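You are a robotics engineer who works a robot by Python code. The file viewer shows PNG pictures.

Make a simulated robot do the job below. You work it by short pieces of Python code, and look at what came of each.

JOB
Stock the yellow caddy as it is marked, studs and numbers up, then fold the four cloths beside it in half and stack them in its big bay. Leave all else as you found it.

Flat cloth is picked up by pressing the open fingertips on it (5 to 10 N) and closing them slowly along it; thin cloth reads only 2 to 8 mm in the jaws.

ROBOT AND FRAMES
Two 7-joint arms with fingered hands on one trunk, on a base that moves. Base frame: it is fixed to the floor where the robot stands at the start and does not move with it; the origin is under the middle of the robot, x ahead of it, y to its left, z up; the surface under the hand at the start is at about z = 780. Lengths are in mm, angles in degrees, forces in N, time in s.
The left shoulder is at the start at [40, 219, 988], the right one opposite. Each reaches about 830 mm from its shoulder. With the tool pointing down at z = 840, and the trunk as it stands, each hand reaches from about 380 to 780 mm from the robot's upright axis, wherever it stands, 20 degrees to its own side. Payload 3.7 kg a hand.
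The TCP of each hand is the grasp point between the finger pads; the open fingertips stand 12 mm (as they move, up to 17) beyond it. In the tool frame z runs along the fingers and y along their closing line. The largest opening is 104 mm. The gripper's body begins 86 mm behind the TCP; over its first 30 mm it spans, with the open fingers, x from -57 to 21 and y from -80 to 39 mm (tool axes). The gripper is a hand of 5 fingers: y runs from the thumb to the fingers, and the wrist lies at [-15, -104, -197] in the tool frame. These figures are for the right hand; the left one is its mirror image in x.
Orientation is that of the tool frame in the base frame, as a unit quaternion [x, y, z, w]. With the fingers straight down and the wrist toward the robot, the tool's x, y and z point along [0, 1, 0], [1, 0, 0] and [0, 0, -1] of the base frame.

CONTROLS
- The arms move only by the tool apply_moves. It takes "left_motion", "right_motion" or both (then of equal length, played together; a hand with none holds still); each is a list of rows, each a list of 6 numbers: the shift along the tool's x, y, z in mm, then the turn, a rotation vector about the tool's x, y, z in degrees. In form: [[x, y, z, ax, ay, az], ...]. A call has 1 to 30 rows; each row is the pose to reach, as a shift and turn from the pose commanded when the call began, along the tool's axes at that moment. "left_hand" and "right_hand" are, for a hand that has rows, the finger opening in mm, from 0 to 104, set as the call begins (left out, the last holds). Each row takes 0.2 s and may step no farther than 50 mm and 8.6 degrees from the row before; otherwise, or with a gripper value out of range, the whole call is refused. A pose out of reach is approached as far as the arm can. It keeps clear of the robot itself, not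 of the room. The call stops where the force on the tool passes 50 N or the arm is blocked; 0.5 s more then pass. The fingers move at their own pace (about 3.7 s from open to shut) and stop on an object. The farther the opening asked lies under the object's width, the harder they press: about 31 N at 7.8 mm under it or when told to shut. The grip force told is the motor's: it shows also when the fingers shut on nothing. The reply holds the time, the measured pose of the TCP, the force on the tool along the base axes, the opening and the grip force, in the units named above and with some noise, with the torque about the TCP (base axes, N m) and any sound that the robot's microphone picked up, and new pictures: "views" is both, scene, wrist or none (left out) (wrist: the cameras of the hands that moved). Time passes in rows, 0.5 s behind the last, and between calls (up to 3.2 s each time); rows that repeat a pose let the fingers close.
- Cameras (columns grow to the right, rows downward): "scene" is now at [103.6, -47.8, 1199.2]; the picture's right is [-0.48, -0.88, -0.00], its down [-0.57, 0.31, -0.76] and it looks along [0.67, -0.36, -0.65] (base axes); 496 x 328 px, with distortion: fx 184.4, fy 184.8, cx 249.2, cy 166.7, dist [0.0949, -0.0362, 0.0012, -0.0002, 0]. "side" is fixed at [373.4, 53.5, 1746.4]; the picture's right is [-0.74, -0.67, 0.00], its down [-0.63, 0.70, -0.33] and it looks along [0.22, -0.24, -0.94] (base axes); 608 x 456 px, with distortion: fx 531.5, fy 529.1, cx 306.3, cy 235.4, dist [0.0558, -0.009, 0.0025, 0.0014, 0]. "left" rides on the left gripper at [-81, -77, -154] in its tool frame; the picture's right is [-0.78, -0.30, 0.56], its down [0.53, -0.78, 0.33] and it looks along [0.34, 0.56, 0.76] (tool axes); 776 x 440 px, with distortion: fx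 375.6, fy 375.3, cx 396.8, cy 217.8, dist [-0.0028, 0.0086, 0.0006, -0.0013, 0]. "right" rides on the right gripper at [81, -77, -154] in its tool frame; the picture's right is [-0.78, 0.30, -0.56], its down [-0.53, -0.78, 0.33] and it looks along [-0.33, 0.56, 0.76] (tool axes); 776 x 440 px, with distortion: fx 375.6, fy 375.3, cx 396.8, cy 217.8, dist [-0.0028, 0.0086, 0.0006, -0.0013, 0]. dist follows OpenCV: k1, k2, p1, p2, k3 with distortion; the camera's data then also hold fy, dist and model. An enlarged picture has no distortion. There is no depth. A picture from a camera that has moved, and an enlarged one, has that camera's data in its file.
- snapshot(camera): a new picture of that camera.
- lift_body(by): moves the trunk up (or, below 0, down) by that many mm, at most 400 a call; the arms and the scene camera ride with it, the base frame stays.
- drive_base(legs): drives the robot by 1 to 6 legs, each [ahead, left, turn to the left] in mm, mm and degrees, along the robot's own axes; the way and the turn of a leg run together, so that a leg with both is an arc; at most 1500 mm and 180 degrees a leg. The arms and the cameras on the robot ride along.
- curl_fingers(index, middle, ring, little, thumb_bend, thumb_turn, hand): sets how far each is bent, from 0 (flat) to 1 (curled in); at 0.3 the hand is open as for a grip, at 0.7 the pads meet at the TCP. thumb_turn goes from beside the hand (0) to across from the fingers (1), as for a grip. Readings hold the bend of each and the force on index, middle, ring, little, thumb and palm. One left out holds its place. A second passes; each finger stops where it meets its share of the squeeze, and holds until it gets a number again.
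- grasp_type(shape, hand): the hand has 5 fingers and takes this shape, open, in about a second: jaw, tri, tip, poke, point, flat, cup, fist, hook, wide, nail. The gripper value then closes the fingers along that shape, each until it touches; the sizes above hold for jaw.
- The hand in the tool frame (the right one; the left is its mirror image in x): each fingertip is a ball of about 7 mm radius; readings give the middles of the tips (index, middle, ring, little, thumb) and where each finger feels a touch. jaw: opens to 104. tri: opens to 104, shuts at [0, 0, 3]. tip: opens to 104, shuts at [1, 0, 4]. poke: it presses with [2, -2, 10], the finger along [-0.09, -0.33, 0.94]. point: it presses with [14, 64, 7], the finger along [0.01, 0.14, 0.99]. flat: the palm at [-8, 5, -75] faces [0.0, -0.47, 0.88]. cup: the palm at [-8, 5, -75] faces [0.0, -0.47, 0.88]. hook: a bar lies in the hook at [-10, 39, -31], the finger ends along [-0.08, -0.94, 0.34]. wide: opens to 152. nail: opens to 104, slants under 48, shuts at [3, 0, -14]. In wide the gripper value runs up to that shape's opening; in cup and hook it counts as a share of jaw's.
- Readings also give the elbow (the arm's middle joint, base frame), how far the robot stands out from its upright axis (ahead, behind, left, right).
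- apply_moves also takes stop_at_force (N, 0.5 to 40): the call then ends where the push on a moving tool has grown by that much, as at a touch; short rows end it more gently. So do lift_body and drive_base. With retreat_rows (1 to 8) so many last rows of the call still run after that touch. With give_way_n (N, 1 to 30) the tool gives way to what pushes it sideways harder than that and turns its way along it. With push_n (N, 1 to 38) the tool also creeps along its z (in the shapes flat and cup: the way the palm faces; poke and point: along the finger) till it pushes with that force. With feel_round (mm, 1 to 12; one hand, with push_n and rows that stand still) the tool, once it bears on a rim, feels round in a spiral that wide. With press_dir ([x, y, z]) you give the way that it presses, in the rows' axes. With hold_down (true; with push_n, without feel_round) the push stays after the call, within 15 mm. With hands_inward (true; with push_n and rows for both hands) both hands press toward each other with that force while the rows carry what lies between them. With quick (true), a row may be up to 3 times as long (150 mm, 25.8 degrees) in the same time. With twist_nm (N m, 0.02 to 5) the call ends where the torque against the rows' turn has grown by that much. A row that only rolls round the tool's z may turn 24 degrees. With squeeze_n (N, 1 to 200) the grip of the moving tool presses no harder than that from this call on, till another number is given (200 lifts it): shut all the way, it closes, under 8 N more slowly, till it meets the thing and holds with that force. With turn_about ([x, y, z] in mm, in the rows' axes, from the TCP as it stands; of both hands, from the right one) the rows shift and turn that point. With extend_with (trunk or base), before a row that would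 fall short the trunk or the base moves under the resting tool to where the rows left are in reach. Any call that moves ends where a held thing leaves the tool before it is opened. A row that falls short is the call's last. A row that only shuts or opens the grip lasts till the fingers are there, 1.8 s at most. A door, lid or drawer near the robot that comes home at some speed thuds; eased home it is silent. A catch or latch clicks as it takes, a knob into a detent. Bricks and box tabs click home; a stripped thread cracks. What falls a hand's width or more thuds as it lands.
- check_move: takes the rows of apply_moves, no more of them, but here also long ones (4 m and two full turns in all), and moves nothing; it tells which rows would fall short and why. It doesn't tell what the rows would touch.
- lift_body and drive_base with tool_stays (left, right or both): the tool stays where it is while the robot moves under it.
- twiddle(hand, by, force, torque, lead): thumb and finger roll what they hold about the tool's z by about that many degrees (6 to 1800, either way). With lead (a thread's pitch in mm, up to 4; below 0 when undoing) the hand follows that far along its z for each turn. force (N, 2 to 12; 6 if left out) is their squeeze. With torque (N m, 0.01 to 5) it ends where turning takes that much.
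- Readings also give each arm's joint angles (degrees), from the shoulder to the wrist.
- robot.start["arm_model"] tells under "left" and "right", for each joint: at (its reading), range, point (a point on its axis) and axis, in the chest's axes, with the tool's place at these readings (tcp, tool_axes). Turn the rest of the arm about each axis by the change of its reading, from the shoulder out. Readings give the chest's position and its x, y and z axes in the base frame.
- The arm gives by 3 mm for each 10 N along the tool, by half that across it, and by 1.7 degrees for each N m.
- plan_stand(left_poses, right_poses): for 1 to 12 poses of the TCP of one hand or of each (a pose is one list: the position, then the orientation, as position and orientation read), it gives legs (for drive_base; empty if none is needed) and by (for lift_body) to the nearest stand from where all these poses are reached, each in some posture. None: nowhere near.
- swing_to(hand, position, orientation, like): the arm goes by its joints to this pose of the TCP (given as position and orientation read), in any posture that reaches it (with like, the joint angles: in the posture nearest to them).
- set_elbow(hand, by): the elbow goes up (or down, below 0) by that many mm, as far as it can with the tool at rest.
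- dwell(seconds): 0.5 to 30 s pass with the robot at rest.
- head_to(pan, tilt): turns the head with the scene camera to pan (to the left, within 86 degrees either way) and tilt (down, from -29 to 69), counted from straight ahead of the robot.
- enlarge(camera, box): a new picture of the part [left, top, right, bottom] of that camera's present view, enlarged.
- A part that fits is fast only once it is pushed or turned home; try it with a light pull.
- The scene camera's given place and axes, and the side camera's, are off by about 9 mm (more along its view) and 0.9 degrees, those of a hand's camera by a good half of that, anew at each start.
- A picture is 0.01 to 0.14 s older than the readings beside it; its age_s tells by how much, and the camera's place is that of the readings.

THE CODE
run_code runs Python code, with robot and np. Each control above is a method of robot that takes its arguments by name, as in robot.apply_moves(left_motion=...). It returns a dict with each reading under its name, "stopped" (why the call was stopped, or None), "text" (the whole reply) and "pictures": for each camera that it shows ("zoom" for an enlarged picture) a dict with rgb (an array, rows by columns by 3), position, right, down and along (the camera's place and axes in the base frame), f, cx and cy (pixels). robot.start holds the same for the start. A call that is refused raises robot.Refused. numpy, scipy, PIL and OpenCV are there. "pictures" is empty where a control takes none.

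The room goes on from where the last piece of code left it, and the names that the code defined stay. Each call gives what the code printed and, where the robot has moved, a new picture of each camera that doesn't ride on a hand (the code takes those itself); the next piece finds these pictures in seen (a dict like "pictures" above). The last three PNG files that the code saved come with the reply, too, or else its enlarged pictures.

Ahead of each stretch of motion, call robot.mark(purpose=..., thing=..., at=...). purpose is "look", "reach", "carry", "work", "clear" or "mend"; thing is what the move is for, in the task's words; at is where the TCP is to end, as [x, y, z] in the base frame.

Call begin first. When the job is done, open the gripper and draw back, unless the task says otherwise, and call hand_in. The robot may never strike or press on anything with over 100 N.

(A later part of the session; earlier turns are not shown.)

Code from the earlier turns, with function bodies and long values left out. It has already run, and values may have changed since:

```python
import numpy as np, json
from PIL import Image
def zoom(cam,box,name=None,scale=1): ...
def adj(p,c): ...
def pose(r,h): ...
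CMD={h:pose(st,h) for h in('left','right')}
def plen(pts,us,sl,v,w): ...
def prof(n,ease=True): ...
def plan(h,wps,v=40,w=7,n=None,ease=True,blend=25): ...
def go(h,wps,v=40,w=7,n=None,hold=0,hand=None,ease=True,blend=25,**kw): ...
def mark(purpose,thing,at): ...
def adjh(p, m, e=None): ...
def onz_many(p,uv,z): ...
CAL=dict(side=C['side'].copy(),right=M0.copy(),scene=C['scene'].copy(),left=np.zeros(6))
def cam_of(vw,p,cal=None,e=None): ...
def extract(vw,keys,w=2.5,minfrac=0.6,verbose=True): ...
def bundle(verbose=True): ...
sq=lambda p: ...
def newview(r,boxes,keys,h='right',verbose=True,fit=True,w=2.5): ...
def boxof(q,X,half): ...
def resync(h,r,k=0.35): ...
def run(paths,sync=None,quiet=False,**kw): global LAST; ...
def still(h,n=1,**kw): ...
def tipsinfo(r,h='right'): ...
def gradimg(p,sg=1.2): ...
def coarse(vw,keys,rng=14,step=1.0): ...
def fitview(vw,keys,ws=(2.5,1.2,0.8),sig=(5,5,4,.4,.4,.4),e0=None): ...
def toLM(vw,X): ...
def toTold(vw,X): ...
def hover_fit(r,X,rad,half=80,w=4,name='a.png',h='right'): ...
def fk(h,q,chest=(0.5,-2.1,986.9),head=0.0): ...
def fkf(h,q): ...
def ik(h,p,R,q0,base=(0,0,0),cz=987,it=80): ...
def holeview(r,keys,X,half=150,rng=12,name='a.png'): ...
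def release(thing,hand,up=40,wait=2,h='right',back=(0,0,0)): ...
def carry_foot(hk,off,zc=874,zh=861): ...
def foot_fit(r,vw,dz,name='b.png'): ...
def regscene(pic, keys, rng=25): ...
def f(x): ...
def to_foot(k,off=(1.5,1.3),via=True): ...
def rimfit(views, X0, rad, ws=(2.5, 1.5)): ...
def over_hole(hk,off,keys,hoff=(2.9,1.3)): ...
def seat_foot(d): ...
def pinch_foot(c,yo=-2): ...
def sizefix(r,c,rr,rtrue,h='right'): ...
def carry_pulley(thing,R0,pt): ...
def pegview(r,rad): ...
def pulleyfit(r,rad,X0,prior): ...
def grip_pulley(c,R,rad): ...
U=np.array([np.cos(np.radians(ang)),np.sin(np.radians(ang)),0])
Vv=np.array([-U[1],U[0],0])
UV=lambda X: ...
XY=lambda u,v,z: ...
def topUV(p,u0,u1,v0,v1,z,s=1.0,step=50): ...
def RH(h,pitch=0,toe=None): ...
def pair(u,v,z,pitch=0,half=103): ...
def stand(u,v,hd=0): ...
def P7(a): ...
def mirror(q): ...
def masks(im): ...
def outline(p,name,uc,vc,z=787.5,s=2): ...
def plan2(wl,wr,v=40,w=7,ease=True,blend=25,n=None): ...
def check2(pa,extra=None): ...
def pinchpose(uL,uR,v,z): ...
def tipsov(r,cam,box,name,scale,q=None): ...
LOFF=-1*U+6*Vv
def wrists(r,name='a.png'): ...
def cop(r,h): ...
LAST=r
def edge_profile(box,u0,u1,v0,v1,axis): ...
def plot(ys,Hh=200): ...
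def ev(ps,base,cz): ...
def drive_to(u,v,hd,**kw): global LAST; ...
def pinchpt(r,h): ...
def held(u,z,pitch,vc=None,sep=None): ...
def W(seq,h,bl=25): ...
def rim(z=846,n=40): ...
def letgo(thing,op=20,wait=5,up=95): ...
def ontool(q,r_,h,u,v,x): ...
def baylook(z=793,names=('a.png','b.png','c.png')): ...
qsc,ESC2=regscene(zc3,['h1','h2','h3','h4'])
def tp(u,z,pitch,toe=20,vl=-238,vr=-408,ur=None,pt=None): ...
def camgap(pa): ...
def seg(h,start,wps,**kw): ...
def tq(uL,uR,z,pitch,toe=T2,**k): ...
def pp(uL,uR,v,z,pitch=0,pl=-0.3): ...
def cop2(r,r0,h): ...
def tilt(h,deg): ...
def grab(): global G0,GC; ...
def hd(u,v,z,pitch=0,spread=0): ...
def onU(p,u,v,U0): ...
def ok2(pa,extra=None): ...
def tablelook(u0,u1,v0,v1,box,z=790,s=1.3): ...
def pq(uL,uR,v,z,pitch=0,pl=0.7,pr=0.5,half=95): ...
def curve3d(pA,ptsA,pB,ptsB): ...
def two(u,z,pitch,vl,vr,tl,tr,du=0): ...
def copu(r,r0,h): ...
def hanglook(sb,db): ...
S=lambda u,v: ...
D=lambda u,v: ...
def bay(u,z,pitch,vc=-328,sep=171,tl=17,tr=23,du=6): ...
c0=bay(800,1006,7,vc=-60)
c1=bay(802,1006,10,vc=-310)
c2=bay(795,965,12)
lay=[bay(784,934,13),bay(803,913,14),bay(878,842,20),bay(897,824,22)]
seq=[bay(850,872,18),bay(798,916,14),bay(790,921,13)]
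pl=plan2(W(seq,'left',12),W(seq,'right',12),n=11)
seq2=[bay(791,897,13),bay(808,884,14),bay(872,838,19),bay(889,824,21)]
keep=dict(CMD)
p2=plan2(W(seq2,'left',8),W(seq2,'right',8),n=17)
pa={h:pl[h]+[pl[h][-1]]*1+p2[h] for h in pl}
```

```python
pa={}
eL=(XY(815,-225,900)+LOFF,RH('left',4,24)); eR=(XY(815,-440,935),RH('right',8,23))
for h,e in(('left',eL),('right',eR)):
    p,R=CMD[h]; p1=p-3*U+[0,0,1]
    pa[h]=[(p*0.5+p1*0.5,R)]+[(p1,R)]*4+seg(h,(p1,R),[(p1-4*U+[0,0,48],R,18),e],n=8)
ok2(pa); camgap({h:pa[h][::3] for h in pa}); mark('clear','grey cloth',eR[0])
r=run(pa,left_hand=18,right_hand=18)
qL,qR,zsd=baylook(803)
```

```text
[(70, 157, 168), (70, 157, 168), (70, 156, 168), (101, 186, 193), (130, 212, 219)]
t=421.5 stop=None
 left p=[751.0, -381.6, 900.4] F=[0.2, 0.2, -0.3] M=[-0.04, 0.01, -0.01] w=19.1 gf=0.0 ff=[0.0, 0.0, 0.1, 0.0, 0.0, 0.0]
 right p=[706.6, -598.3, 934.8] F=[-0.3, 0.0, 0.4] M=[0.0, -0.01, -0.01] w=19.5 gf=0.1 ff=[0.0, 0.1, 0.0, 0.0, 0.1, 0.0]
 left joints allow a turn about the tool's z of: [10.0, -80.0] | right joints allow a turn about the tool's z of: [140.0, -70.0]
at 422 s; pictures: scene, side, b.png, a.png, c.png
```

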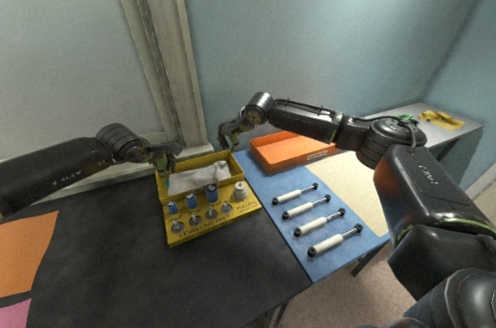

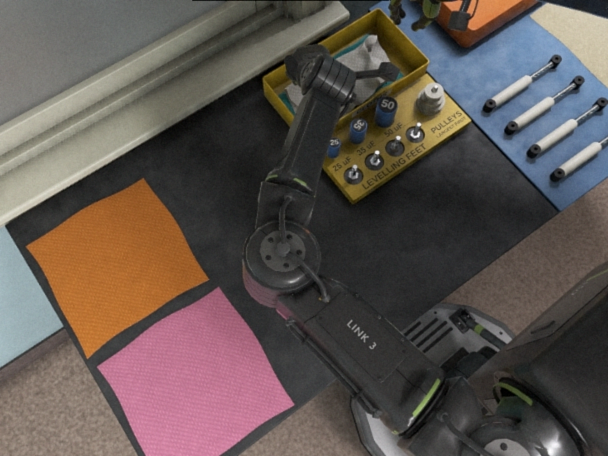

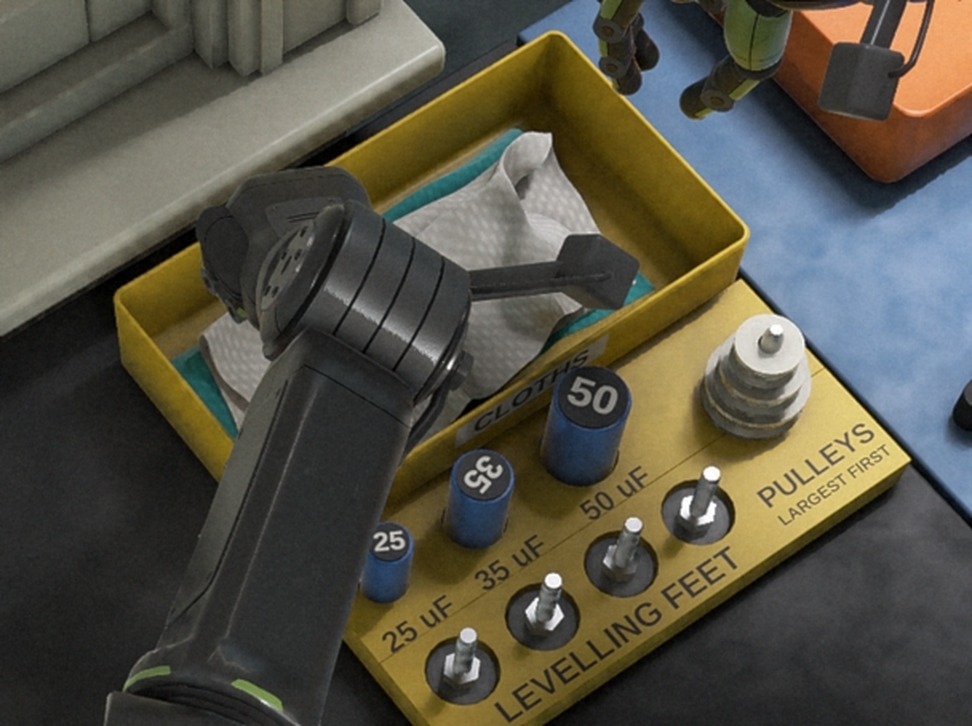

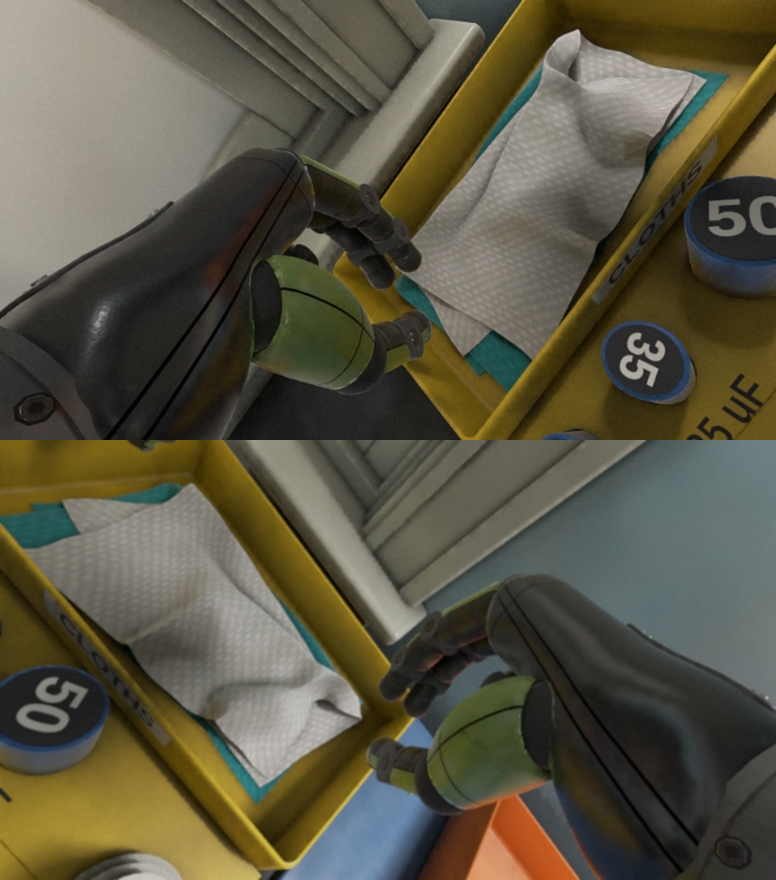

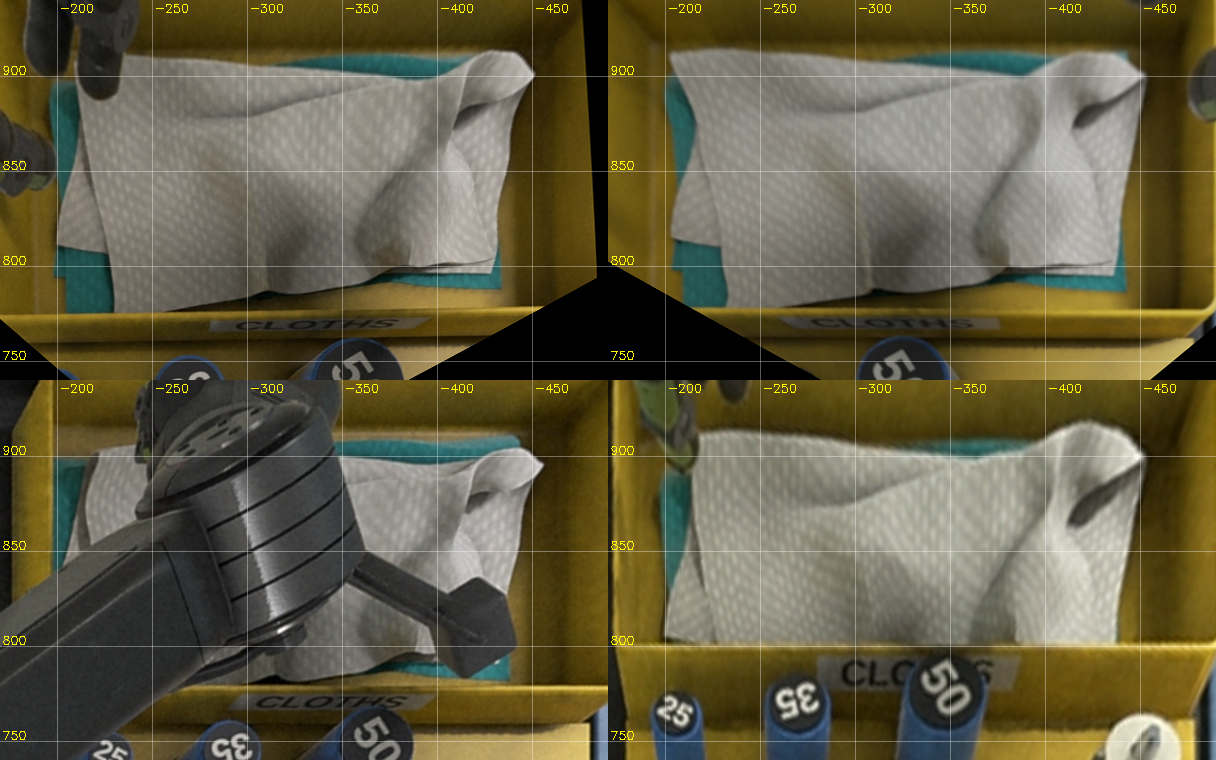

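```python
def thumbpose(h,u,v,z,pitch,toe):
    R=RH(h,pitch,toe); t=np.array(LAST[h+'_fingertips'][4]); off=LOFF+[0,0,-1.5] if h=='left' else np.array([1.2,1.5,0])
    return (XY(u,v,z)+off-R.apply(t),R)
a=thumbpose('left',820,-247,835,9,24); b=thumbpose('left',820,-247,803,9,24); c=thumbpose('left',846,-223,803,9,24)
print(UV(b[0]),UV(c[0]))
pal=plan('left',[(a[0],a[1],15),b],n=8); st=seg('left',b,[c],n=8); ok2({'left':pal+st})
mark('mend','grey cloth',c[0])
r=run({'left':pal}); r0_=r
r=run({'left':[CMD['left']]*4},push_n=2); cop2(r,r0_,'left')
p,R=CMD['left']; d=c[0]-b[0]
r=run({'left':seg('left',(p,R),[(p+d,R)],n=8)},push_n=2)
qL,qR,zsd=baylook(800)
```

```text
[ 834.08 -248.    806.72] [ 860.08 -224.    806.72]
t=423.4 stop=None
 left p=[764.8, -414.7, 806.4] F=[-0.2, 0.2, 0.0] M=[-0.03, -0.03, 0.0] w=19.1 gf=0.1 ff=[0.0, 0.0, 0.1, 0.1, 0.0, 0.0]
 left joints allow a turn about the tool's z of: [10.0, -60.0]
t=424.7 stop=None
 left p=[765.3, -414.8, 803.1] F=[-0.5, 0.3, 1.6] M=[0.01, 0.02, 0.01] w=19.5 gf=0.1 ff=[0.0, 0.0, 0.0, 0.1, 0.1, 0.0]
 left joints allow a turn about the tool's z of: [10.0, -60.0]
left F [-0.3  0.   1.6] cop u,v [-34.  18.] tips [[845.4, -263.3, 800.8], [852.6, -246.1, 802.2], [819.2, -241.4, 797.9]]
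t=426.7 stop=None
 left p=[795.2, -397.2, 803.4] F=[-0.7, -0.2, 1.9] M=[0.01, 0.07, 0.0] w=16.5 gf=0.1 ff=[0.0, 0.0, 0.1, 0.0, 0.0, 0.0]
 left joints allow a turn about the tool's z of: [0.0, -50.0]
at 427 s; pictures: scene, side, b.png, a.png, c.png
```

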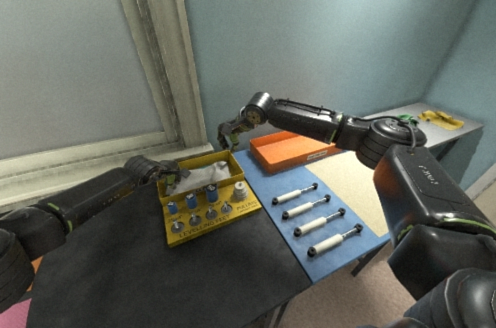

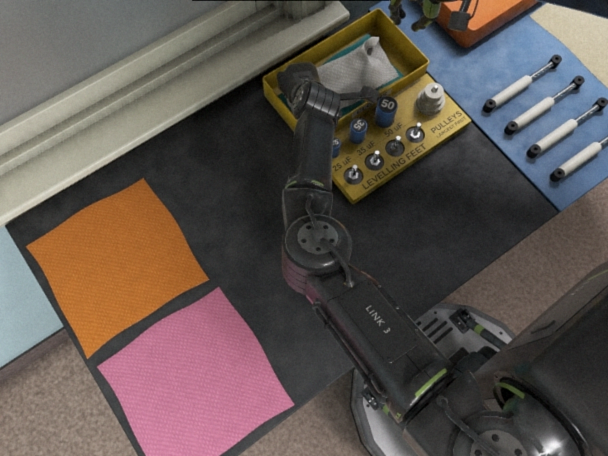

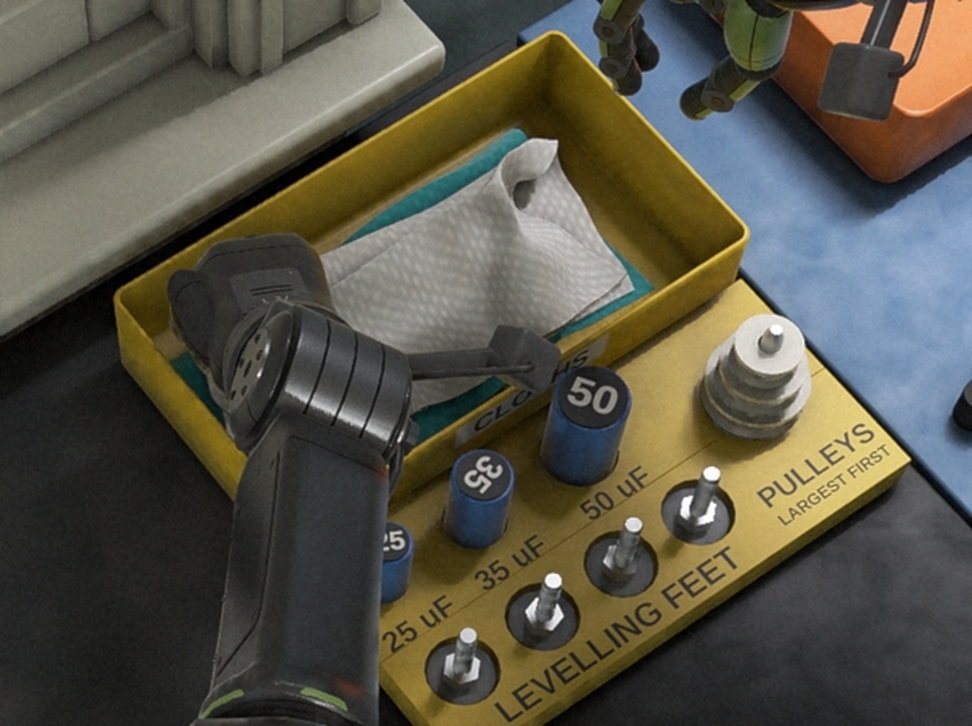

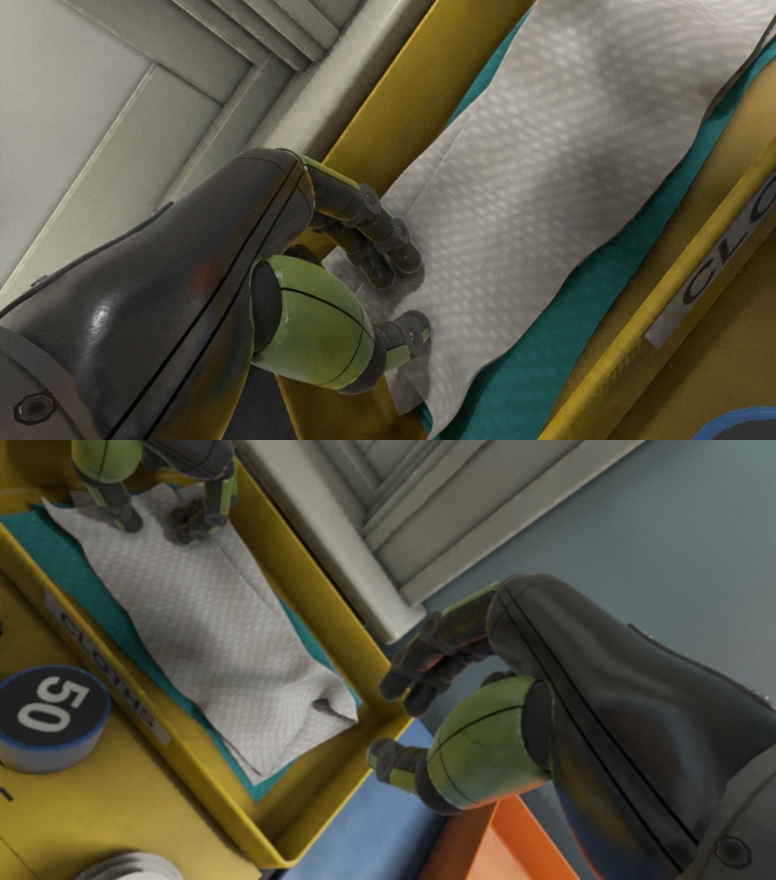

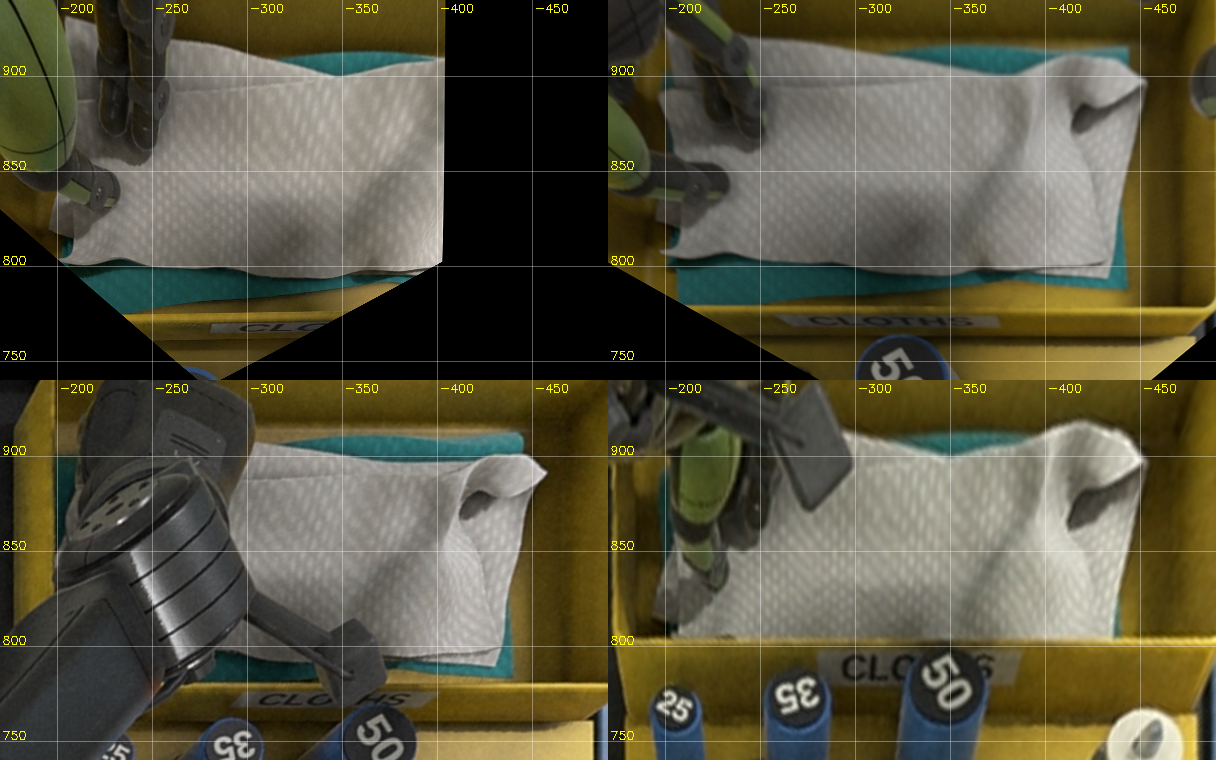

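```python
print(LAST['left_joint angles'],LAST['right_joint angles'],LAST['chest position'],LAST['robot x, y, heading'],LAST['stands out'])
zs=sq(zoom('side',[10,160,310,456]))
outline(zs,'orange',788,243); outline(zs,'pink',515,243)
Image.fromarray(topUV(zs,370,940,100,390,787.5,1.5)).save('c.png')
```

```text
[79.9, 1.4, -100.5, 43.4, -114.4, 34.2, -149.6] [85.6, 49.1, -83.0, 84.5, 70.2, -51.7, 19.3] [120.3, -256.5, 1119.0] [114.1, -252.5, -9.2] [740.0, 370.0, 280.0, 520.0]
orange near/far [(103, np.float64(665.0), np.float64(912.0)), (50, np.float64(666.0), np.float64(914.0)), (0, np.float64(663.5), np.float64(917.5)), (-50, np.float64(663.5), np.float64(911.5)), (-103, np.float64(657.0), np.float64(907.0))] 
   right/left [(100, np.float64(119.5), np.float64(366.0)), (0, np.float64(115.5), np.float64(369.0)), (-100, np.float64(125.5), np.float64(372.0))]
pink near/far [(103, np.float64(444.5), np.float64(639.0)), (50, np.float64(406.0), np.float64(641.0)), (0, np.float64(390.5), np.float64(644.5)), (-50, np.float64(390.5), np.float64(638.5)), (-103, np.float64(384.5), np.float64(634.0))] 
   right/left [(100, np.float64(119.0), np.float64(366.0)), (0, np.float64(115.5), np.float64(369.0)), (-100, np.float64(125.0), np.float64(305.5))]
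at 427 s; pictures: c.png
```

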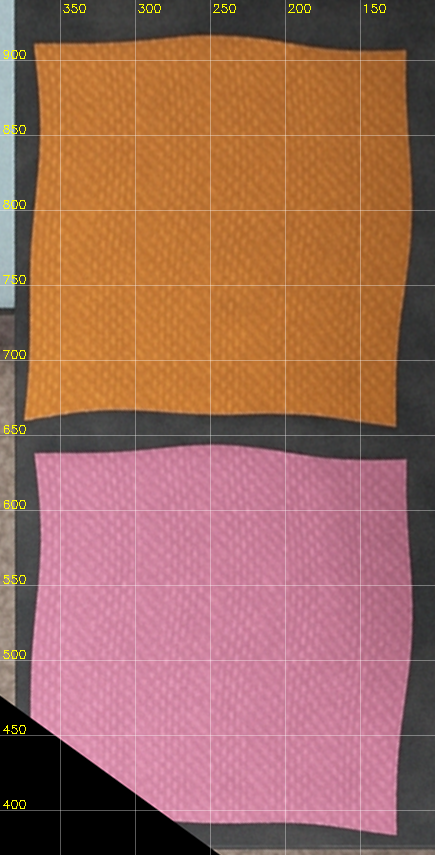

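```python
QL=np.array(LAST['left_joint angles']); QRr=np.array(LAST['right_joint angles'])
T3=12;H3=96
def po(uL,uR,v,z,pitch=0,pl=0.7,pr=0.5):
    return {'left':(XY(uL,v+H3,z-0.5)+LOFF,RH('left',pitch+pl,T3)),'right':(XY(uR,v-H3,z)+[1.2,1.5,0],RH('right',pitch+pr,T3))}
print('grey ref',ev(po(779,779,-26,795),stand(163.6,-223.6,2.7),1117))
for st in[(150,100,0),(160,80,3),(160,130,3),(150,160,3),(160,100,8),(165,60,10),(140,200,3)]:
    print(st,'leg',round(np.hypot(st[0]-424,st[1]-301)))
    for z,p in((795,0),(1000,7)): print('   ',ev(po(810,804,243,z,p),stand(*st),1117))
```

```text
grey ref l e  0 m 17 [  85   44 -106   74 -104   34 -155] z1090 | r e  0 m 21 [ 74  -1 -88  55  44 -60  58] z1031
(150, 100, 0) leg 340
    l e  0 m 18 [  84   37 -104   65 -104   36 -153] z1082 | r e  0 m 21 [ 75  -2 -86  46  50 -53  46] z1035
    l e  0 m 19 [ 102   43  -98   77 -102   52 -153] z1166 | r e  0 m 27 [ 95   4 -86  61  59 -67  50] z1148
(160, 80, 3) leg 344
    l e  0 m 14 [  84   35 -105   63 -101   35 -158] z1082 | r e  0 m 24 [ 74   2 -87  52  47 -56  52] z1034
    l e  0 m 15 [ 102   42  -98   76  -99   51 -156] z1166 | r e  0 m 29 [ 96   7 -86  65  57 -69  54] z1150
(160, 130, 3) leg 315
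    l e  0 m 24 [  83   31 -104   65 -108   38 -148] z1080 | r e  0 m 33 [ 74  11 -87  61  47 -56  52] z1033
    l e  0 m 23 [ 102   37  -98   77 -104   53 -148] z1170 | r e  0 m 38 [ 95  15 -86  73  58 -69  53] z1147
(150, 160, 3) leg 308
    l e  0 m 25 [  83   26 -103   62 -109   39 -146] z1076 | r e  0 m 37 [ 74  14 -86  61  49 -55  49] z1034
    l e  0 m 26 [ 102   32  -98   74 -105   53 -146] z1171 | r e  0 m 42 [ 95  19 -85  74  59 -68  50] z1144
(160, 100, 8) leg 332
    l e  0 m 11 [  83   24 -104   56  -99   36 -160] z1075 | r e  0 m 36 [ 74  14 -87  64  45 -59  57] z1033
    l e  0 m 15 [ 101   31  -98   70  -98   50 -156] z1169 | r e  0 m 40 [ 96  18 -87  75  57 -72  58] z1149
(165, 60, 10) leg 354
    l e  0 m  1 [  82   25 -101   52  -94   37 -170] z1069 | r e  0 m 33 [ 74  11 -87  61  44 -60  60] z1033
    l e  0 m  7 [ 100   32  -96   67  -95   50 -164] z1164 | r e  0 m 37 [ 96  15 -87  73  56 -73  60] z1152
(140, 200, 3) leg 301
    l e  0 m 27 [  82   19 -102   57 -110   40 -145] z1072 | r e  0 m 41 [ 74  19 -86  62  52 -53  45] z1035
    l e  0 m 28 [ 101   26  -98   70 -106   54 -143] z1172 | r e  0 m 46 [ 94  24 -84  74  60 -66  46] z1141
at 427 s; pictures: none, as the robot has not moved
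```

```python
l0,r0=CMD['left'],CMD['right']
e=po(815,809,243-349,905)
wl=[(l0[0]+[0,0,45]-4*Vv,l0[1],18),(XY(835,-195,915),RH('left',4,20),40),e['left']]
wr=[(XY(815,-420,935),r0[1],20),e['right']]
pal=plan('left',wl,n=13); par=[r0]*2+plan('right',wr,n=11)
pa={'left':pal,'right':par}; camgap(pa); ok2(pa)
mark('clear','grey cloth',e['left'][0])
r=run(pa,left_hand=66,right_hand=66)
zb=sq(zoom('side',[250,0,470,190],'b.png',1.6))
mark('reach','orange cloth',po(810,804,243,795)['right'][0])
r=drive_to(158,125,2.7)
print({h:UV(CMD[h][0]).round(1) for h in CMD})
zb=sq(zoom('side',[250,0,470,190],'b.png',1.6)); Image.fromarray(topUV(zb,740,940,-490,-170,800,2.5)).save('c.png')
```

```text
[(177, 184, 238), (161, 181, 230), (139, 177, 218), (115, 174, 203), (93, 168, 190), (84, 164, 185), (80, 162, 180), (76, 161, 176), (72, 160, 172), (69, 160, 168), (66, 159, 165), (64, 159, 162), (63, 159, 161)]
t=431.0 stop=None
 left p=[795.6, -171.5, 903.5] F=[0.2, -0.1, 0.2] M=[0.01, 0.03, 0.0] w=65.3 gf=0.0 ff=[0.1, 0.0, 0.0, 0.1, 0.0, 0.1]
 right p=[751.3, -362.8, 905.8] F=[-0.3, 0.0, 0.3] M=[0.0, -0.03, 0.0] w=65.3 gf=0.0 ff=[0.0, 0.0, 0.0, 0.0, 0.1, 0.0]
 left joints allow a turn about the tool's z of: [10.0, -100.0] | right joints allow a turn about the tool's z of: [60.0, -70.0]
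t=433.5 stop=None
 left p=[860.5, 172.9, 903.4] F=[0.1, -0.1, 0.4] M=[0.02, 0.02, 0.0] w=65.3 gf=0.1 ff=[0.0, 0.0, 0.0, 0.0, 0.0, 0.0]
 right p=[816.5, -19.0, 905.5] F=[-0.8, -0.1, 0.7] M=[-0.02, -0.07, -0.02] w=65.3 gf=0.2 ff=[0.0, 0.1, 0.0, 0.0, 0.0, 0.0]
base [159.33 127.22] 2.8776008033690488 [186.6, 90.3, 1118.9] [730.0, 370.0, 460.0, 340.0]
{'left': array([806.5, 346.3, 903.4]), 'right': array([802.9, 149.5, 905.5])}
at 434 s; pictures: scene, side, b.png, c.png
```

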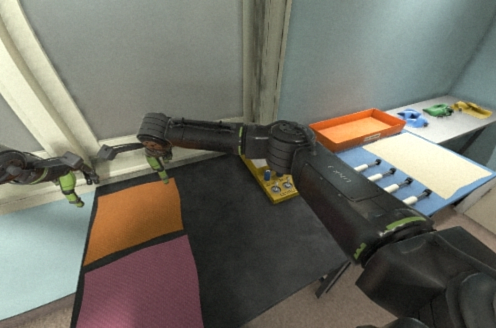

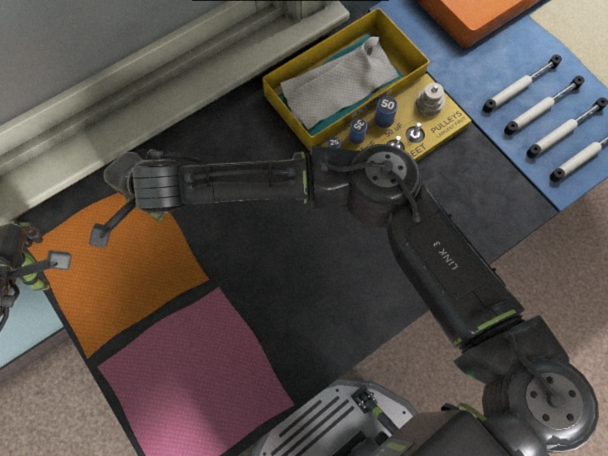

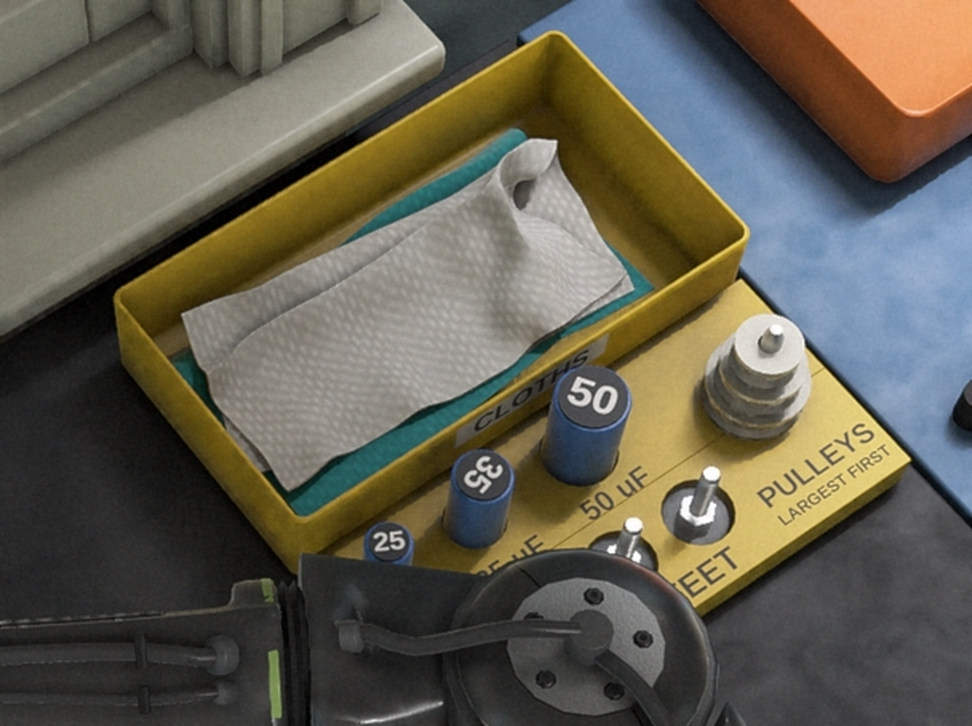

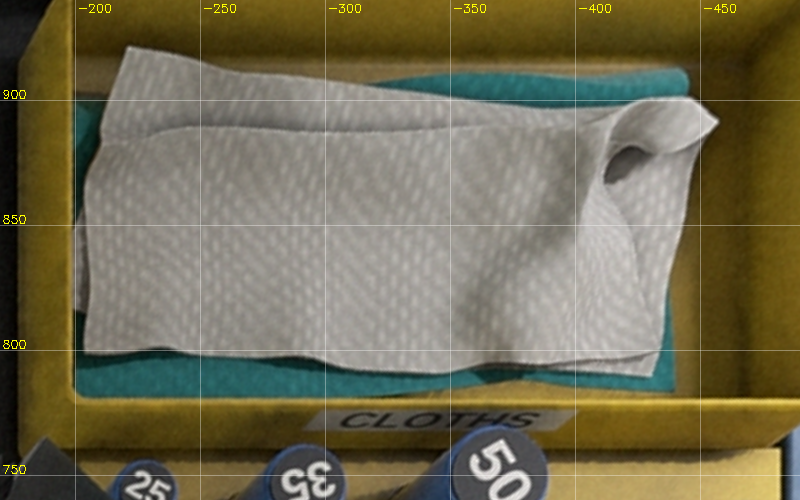

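```python
qR=adjh(robot.snapshot(camera='right')['pictures']['right'],CAL['right']); qL=adj(robot.snapshot(camera='left')['pictures']['left'],np.r_[-7*Vv+2*U,0,0,0])
Image.fromarray(np.vstack([qL['rgb'],qR['rgb']])).save('a.png')
Image.fromarray(np.hstack([topUV(q,640,940,90,400,787.5,1.9) for q in(qL,qR)])).save('c.png')
outline(qL,'orange',788,243); outline(qR,'orange',788,243)
```

```text
orange near/far [(103, np.float64(725.5), np.float64(907.5)), (50, np.float64(696.5), np.float64(911.5)), (0, np.float64(695.0), np.float64(914.0)), (-50, np.float64(737.0), np.float64(907.5)), (-103, np.float64(782.0), np.float64(905.0))] 
   right/left [(100, np.float64(129.5), np.float64(373.0)), (0, np.float64(133.0), np.float64(373.5)), (-100, np.float64(251.5), np.float64(277.0))]
orange near/far [(103, np.float64(764.0), np.float64(912.0)), (50, np.float64(720.0), np.float64(914.5)), (0, np.float64(679.0), np.float64(916.5)), (-50, np.float64(690.0), np.float64(909.5)), (-103, np.float64(719.0), np.float64(905.5))] 
   right/left [(100, np.float64(126.5), np.float64(371.0)), (0, np.float64(123.5), np.float64(374.5)), (-100, np.float64(196.5), np.float64(254.0))]
at 434 s; pictures: a.png, c.png
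```

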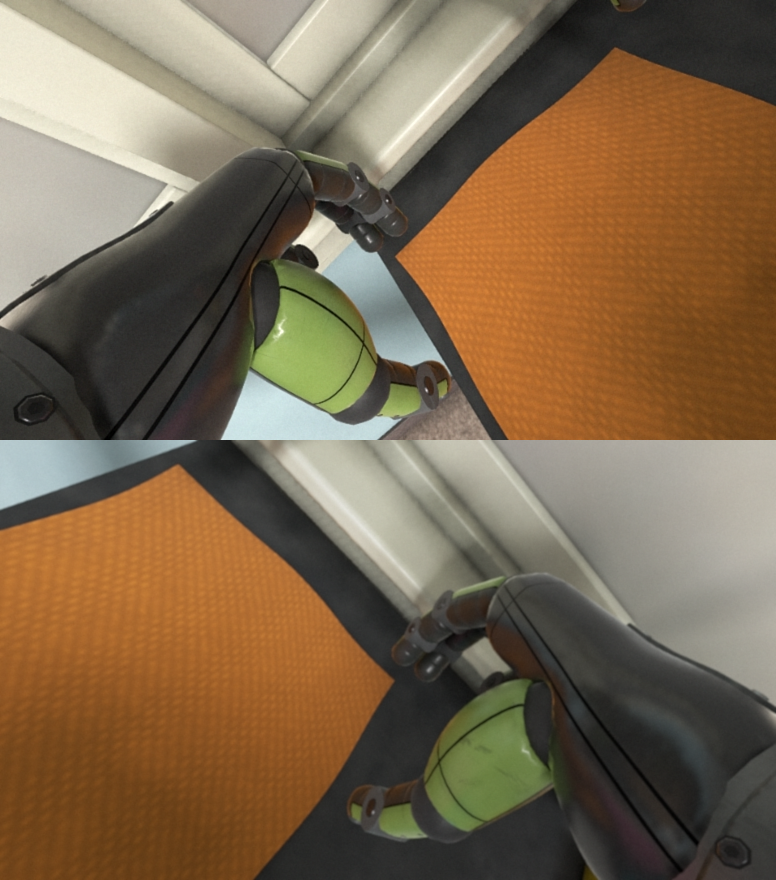

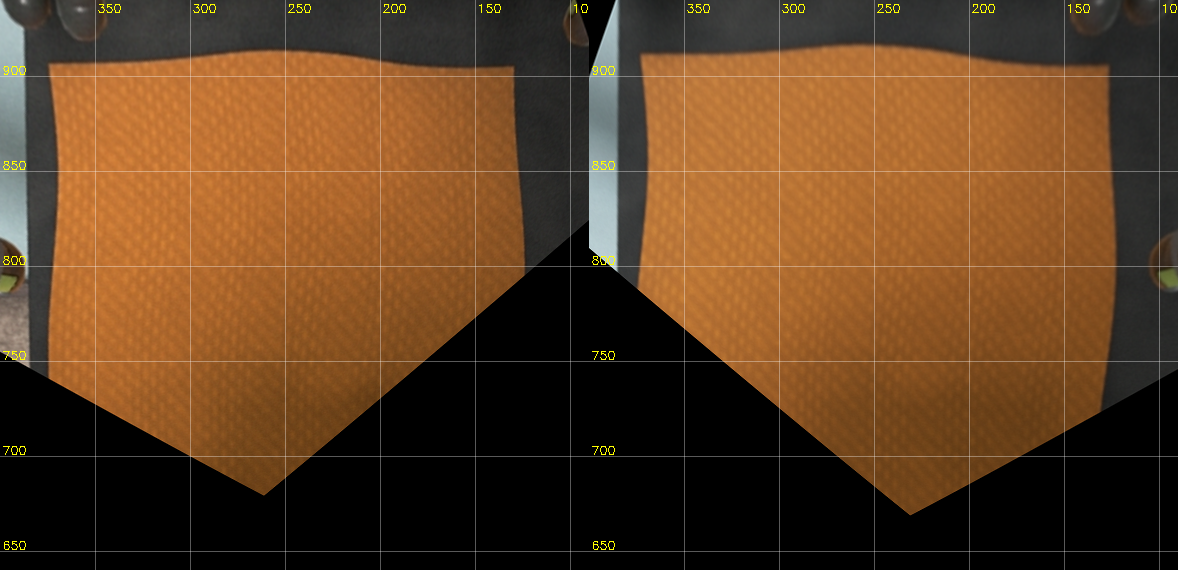

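```python
g=po(810,806,248,800); g1=po(810,806,248,835)
pa=plan2(W([g1,g],'left',15),W([g1,g],'right',15),n=9); ok2(pa,po(810,806,248,793)); camgap({h:pa[h][::4] for h in pa})
mark('reach','orange cloth',po(810,806,248,795)['right'][0])
r=run(pa); r0_=r
r=run({h:[CMD[h]]*5 for h in g},push_n=6.5)
for h in g: cop2(r,r0_,h)
```

```text
[(63, 159, 161), (63, 159, 161), (63, 159, 161)]
t=435.9 stop=None
 left p=[864.4, 178.1, 799.3] F=[0.2, 0.1, 0.1] M=[-0.03, 0.02, -0.01] w=65.3 gf=0.0 ff=[0.0, 0.1, 0.1, 0.1, 0.0, 0.0]
 right p=[821.3, -13.6, 799.9] F=[-0.7, 0.4, 0.4] M=[-0.06, -0.07, -0.04] w=65.3 gf=0.0 ff=[0.0, 0.0, 0.0, 0.0, 0.1, 0.1]
 left joints allow a turn about the tool's z of: [10.0, -90.0] | right joints allow a turn about the tool's z of: [60.0, -60.0]
t=437.4 stop=None
 left p=[864.2, 177.6, 793.6] F=[0.1, 1.1, 6.6] M=[0.06, 0.18, 0.0] w=65.3 gf=0.1 ff=[0.1, 0.0, 0.1, 0.1, 0.0, 0.0]
 right p=[821.7, -13.9, 794.5] F=[-0.6, -0.1, 6.6] M=[-0.09, 0.06, -0.05] w=65.3 gf=0.0 ff=[0.0, 0.0, 0.0, 0.0, 0.1, 0.0]
 left joints allow a turn about the tool's z of: [10.0, -90.0] | right joints allow a turn about the tool's z of: [50.0, -60.0]
left F [-0.3  1.   6.5] cop u,v [-26.   7.] tips [[847.1, 334.4, 790.4], [850.5, 352.6, 790.1], [768.0, 361.3, 789.8]]
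right F [ 0.2 -0.5  6.2] cop u,v [-20.  -8.] tips [[845.0, 171.5, 791.2], [848.3, 154.6, 790.7], [766.7, 147.1, 790.7]]
at 437 s; pictures: scene, side
```

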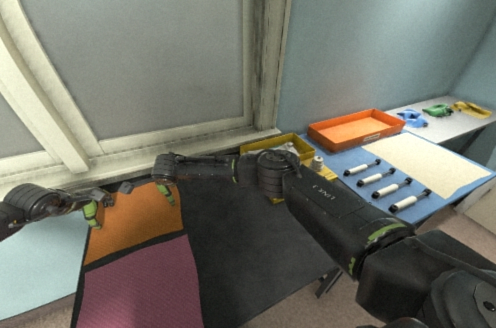

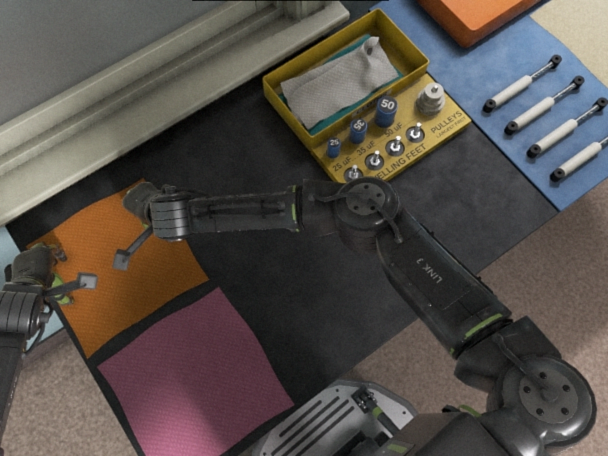

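```python
mark('work','orange cloth',CMD['right'][0])
r=run({'left':[tilt('left',-0.85)]*3,'right':[tilt('right',-0.9)]*3},push_n=6)
for h in g: cop2(r,r0_,h)
def after_pinch(u0,u1,v0,v1):
    qR=adjh(robot.snapshot(camera='right')['pictures']['right'],CAL['right']); qL=adj(robot.snapshot(camera='left')['pictures']['left'],np.r_[-7*Vv+2*U,0,0,0])
    Image.fromarray(np.vstack([qL['rgb'],qR['rgb']])).save('a.png'); zs=sq(zoom('side',[10,160,310,456]))
    Image.fromarray(np.hstack([topUV(q,u0,u1,v0,v1,787.5,1.35) for q in(qL,qR,zs)])).save('c.png'); return qL,qR,zs
if all(-10<copu(r,r0_,h)<16 for h in g):
    r=run({h:[CMD[h]]*13 for h in g},left_hand=0,right_hand=0,squeeze_n=18,push_n=4.5)
    tipsinfo(r,'left'); tipsinfo(r,'right'); qL,qR,zs=after_pinch(640,940,95,395)
```

```text
t=438.5 stop=None
 left p=[863.7, 177.7, 794.2] F=[-1.0, 1.0, 5.8] M=[0.03, 0.15, -0.02] w=57.1 gf=2.9 ff=[0.0, 0.0, 0.0, 0.0, 0.0, 0.0]
 right p=[821.8, -13.7, 794.6] F=[-0.7, -0.2, 6.1] M=[-0.08, -0.29, -0.02] w=64.7 gf=0.0 ff=[0.0, 0.1, 0.1, 0.1, 0.1, 0.0]
 left joints allow a turn about the tool's z of: [10.0, -90.0] | right joints allow a turn about the tool's z of: [50.0, -60.0]
left F [-1.4  0.6  5.7] cop u,v [-22.   4.] tips [[840.0, 336.8, 789.5], [843.6, 353.3, 790.8], [773.9, 358.7, 790.1]]
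right F [ 0.1 -0.6  5.7] cop u,v [38.  6.] tips [[845.0, 171.7, 790.9], [848.3, 154.8, 790.4], [766.4, 147.2, 792.2]]
at 439 s; pictures: scene, side
```

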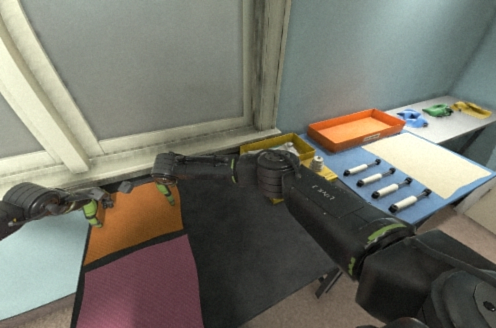

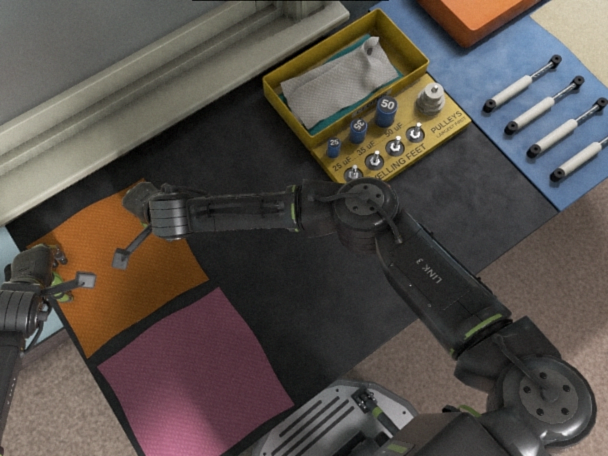

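```python
print(LAST['text']); qL,qR,zs=after_pinch(640,940,95,395)
```

```text
time: 438.5
left_position: [863.7, 177.7, 794.2]
left_orientation: [0.838, 0.545, 0.001, 0.0]
left_ft_force: [-1.0, 1.0, 5.8]
left_mean force: [-0.34, 1.21, 5.8]
left_moment: [0.03, 0.15, -0.02]
left_grip_width: 57.1
left_grip_force: 2.9
left_shape: tri
left_bend: [0.49, 0.49, 0.98, 0.99, 0.46, 1.0]
left_finger forces: [0.0, 0.0, 0.0, 0.0, 0.0, 0.0]
left_fingertips: [[-8.0, 33.8, 4.7], [8.9, 33.8, 3.5], [24.6, -7.1, -59.2], [35.8, -6.8, -65.8], [-0.4, -35.4, 4.1]]
left_joint angles: [81.2, 32.1, -99.4, 65.2, -108.9, 39.9, -150.9]
left_elbow: [552.1, 409.0, 1073.0]
right_position: [821.8, -13.7, 794.6]
right_orientation: [0.706, 0.708, 0.0, 0.001]
right_ft_force: [-0.7, -0.2, 6.1]
right_mean force: [-0.94, -0.4, 5.79]
right_moment: [-0.08, -0.29, -0.02]
right_grip_width: 64.7
right_grip_force: 0.0
right_shape: tri
right_bend: [0.45, 0.45, 0.95, 0.96, 0.45, 0.99]
right_finger forces: [0.0, 0.1, 0.1, 0.1, 0.1, 0.0]
right_fingertips: [[7.7, 40.5, 3.7], [-9.5, 40.2, 4.3], [-25.3, -7.5, -54.5], [-36.0, -8.4, -62.2], [0.1, -41.5, 2.3]]
right_joint angles: [76.1, 8.7, -90.3, 58.6, 50.1, -55.1, 53.0]
right_elbow: [488.0, -207.1, 1043.1]
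left joints allow a turn about the tool's z of: [10.0, -90.0]
right joints allow a turn about the tool's z of: [50.0, -60.0]
trunk travel left (down, up): [-357.0, 115.0]
robot x, y, heading: [182.1, 91.7, -9.0]
stands out: [730.0, 370.0, 440.0, 310.0]
chest position: [184.5, 92.0, 1118.5]
chest axes: [[0.9879, -0.1553, -0.0013], [0.1553, 0.9879, -0.0007], [0.0014, 0.0005, 1.0]]
head pan, tilt: [-28.6, 40.5]
at 439 s; pictures: a.png, c.png
```

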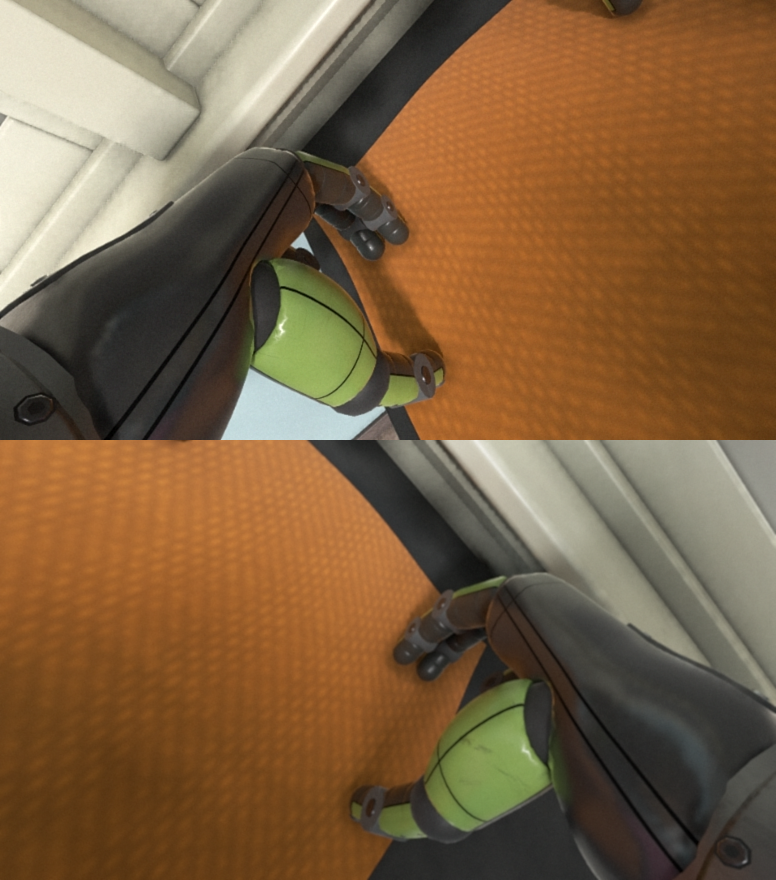

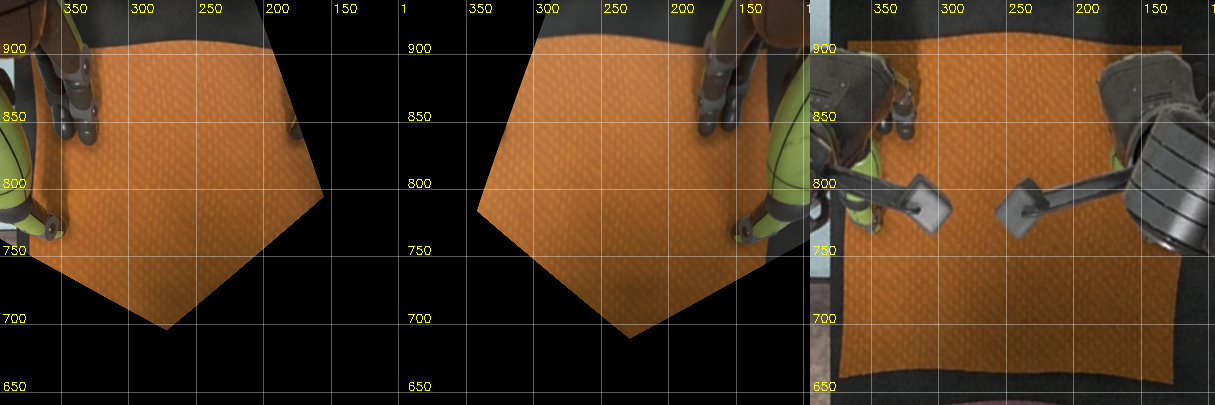

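```python
r=run({'left':[tilt('left',-0.3)]*3,'right':[tilt('right',0.45)]*3},push_n=6)
for h in g: cop2(r,r0_,h)
if all(-12<copu(r,r0_,h)<18 for h in g):
    r=run({h:[CMD[h]]*13 for h in g},left_hand=0,right_hand=0,squeeze_n=18,push_n=4.5)
    tipsinfo(r,'left'); tipsinfo(r,'right'); qL,qR,zs=after_pinch(640,940,95,395)
```

```text
t=439.6 stop=None
 left p=[865.2, 176.9, 794.0] F=[1.5, -0.2, 5.6] M=[-0.03, -0.04, 0.03] w=52.1 gf=0.6 ff=[0.1, 0.0, 0.1, 0.0, 0.0, 0.0]
 right p=[821.9, -13.9, 794.7] F=[-1.8, 0.1, 6.7] M=[-0.07, -0.25, -0.06] w=64.4 gf=0.0 ff=[0.0, 0.1, 0.0, 0.1, 0.0, 0.0]
 left joints allow a turn about the tool's z of: [10.0, -90.0] | right joints allow a turn about the tool's z of: [50.0, -60.0]
left F [ 1.3 -0.   5.5] cop u,v [8. 2.] tips [[841.0, 336.6, 790.2], [843.0, 353.1, 790.5], [777.0, 358.5, 790.6]]
right F [-1.  -0.5  6.3] cop u,v [30.  5.] tips [[845.2, 171.5, 791.4], [848.5, 154.7, 790.8], [766.6, 147.0, 792.0]]
at 440 s; pictures: scene, side
```

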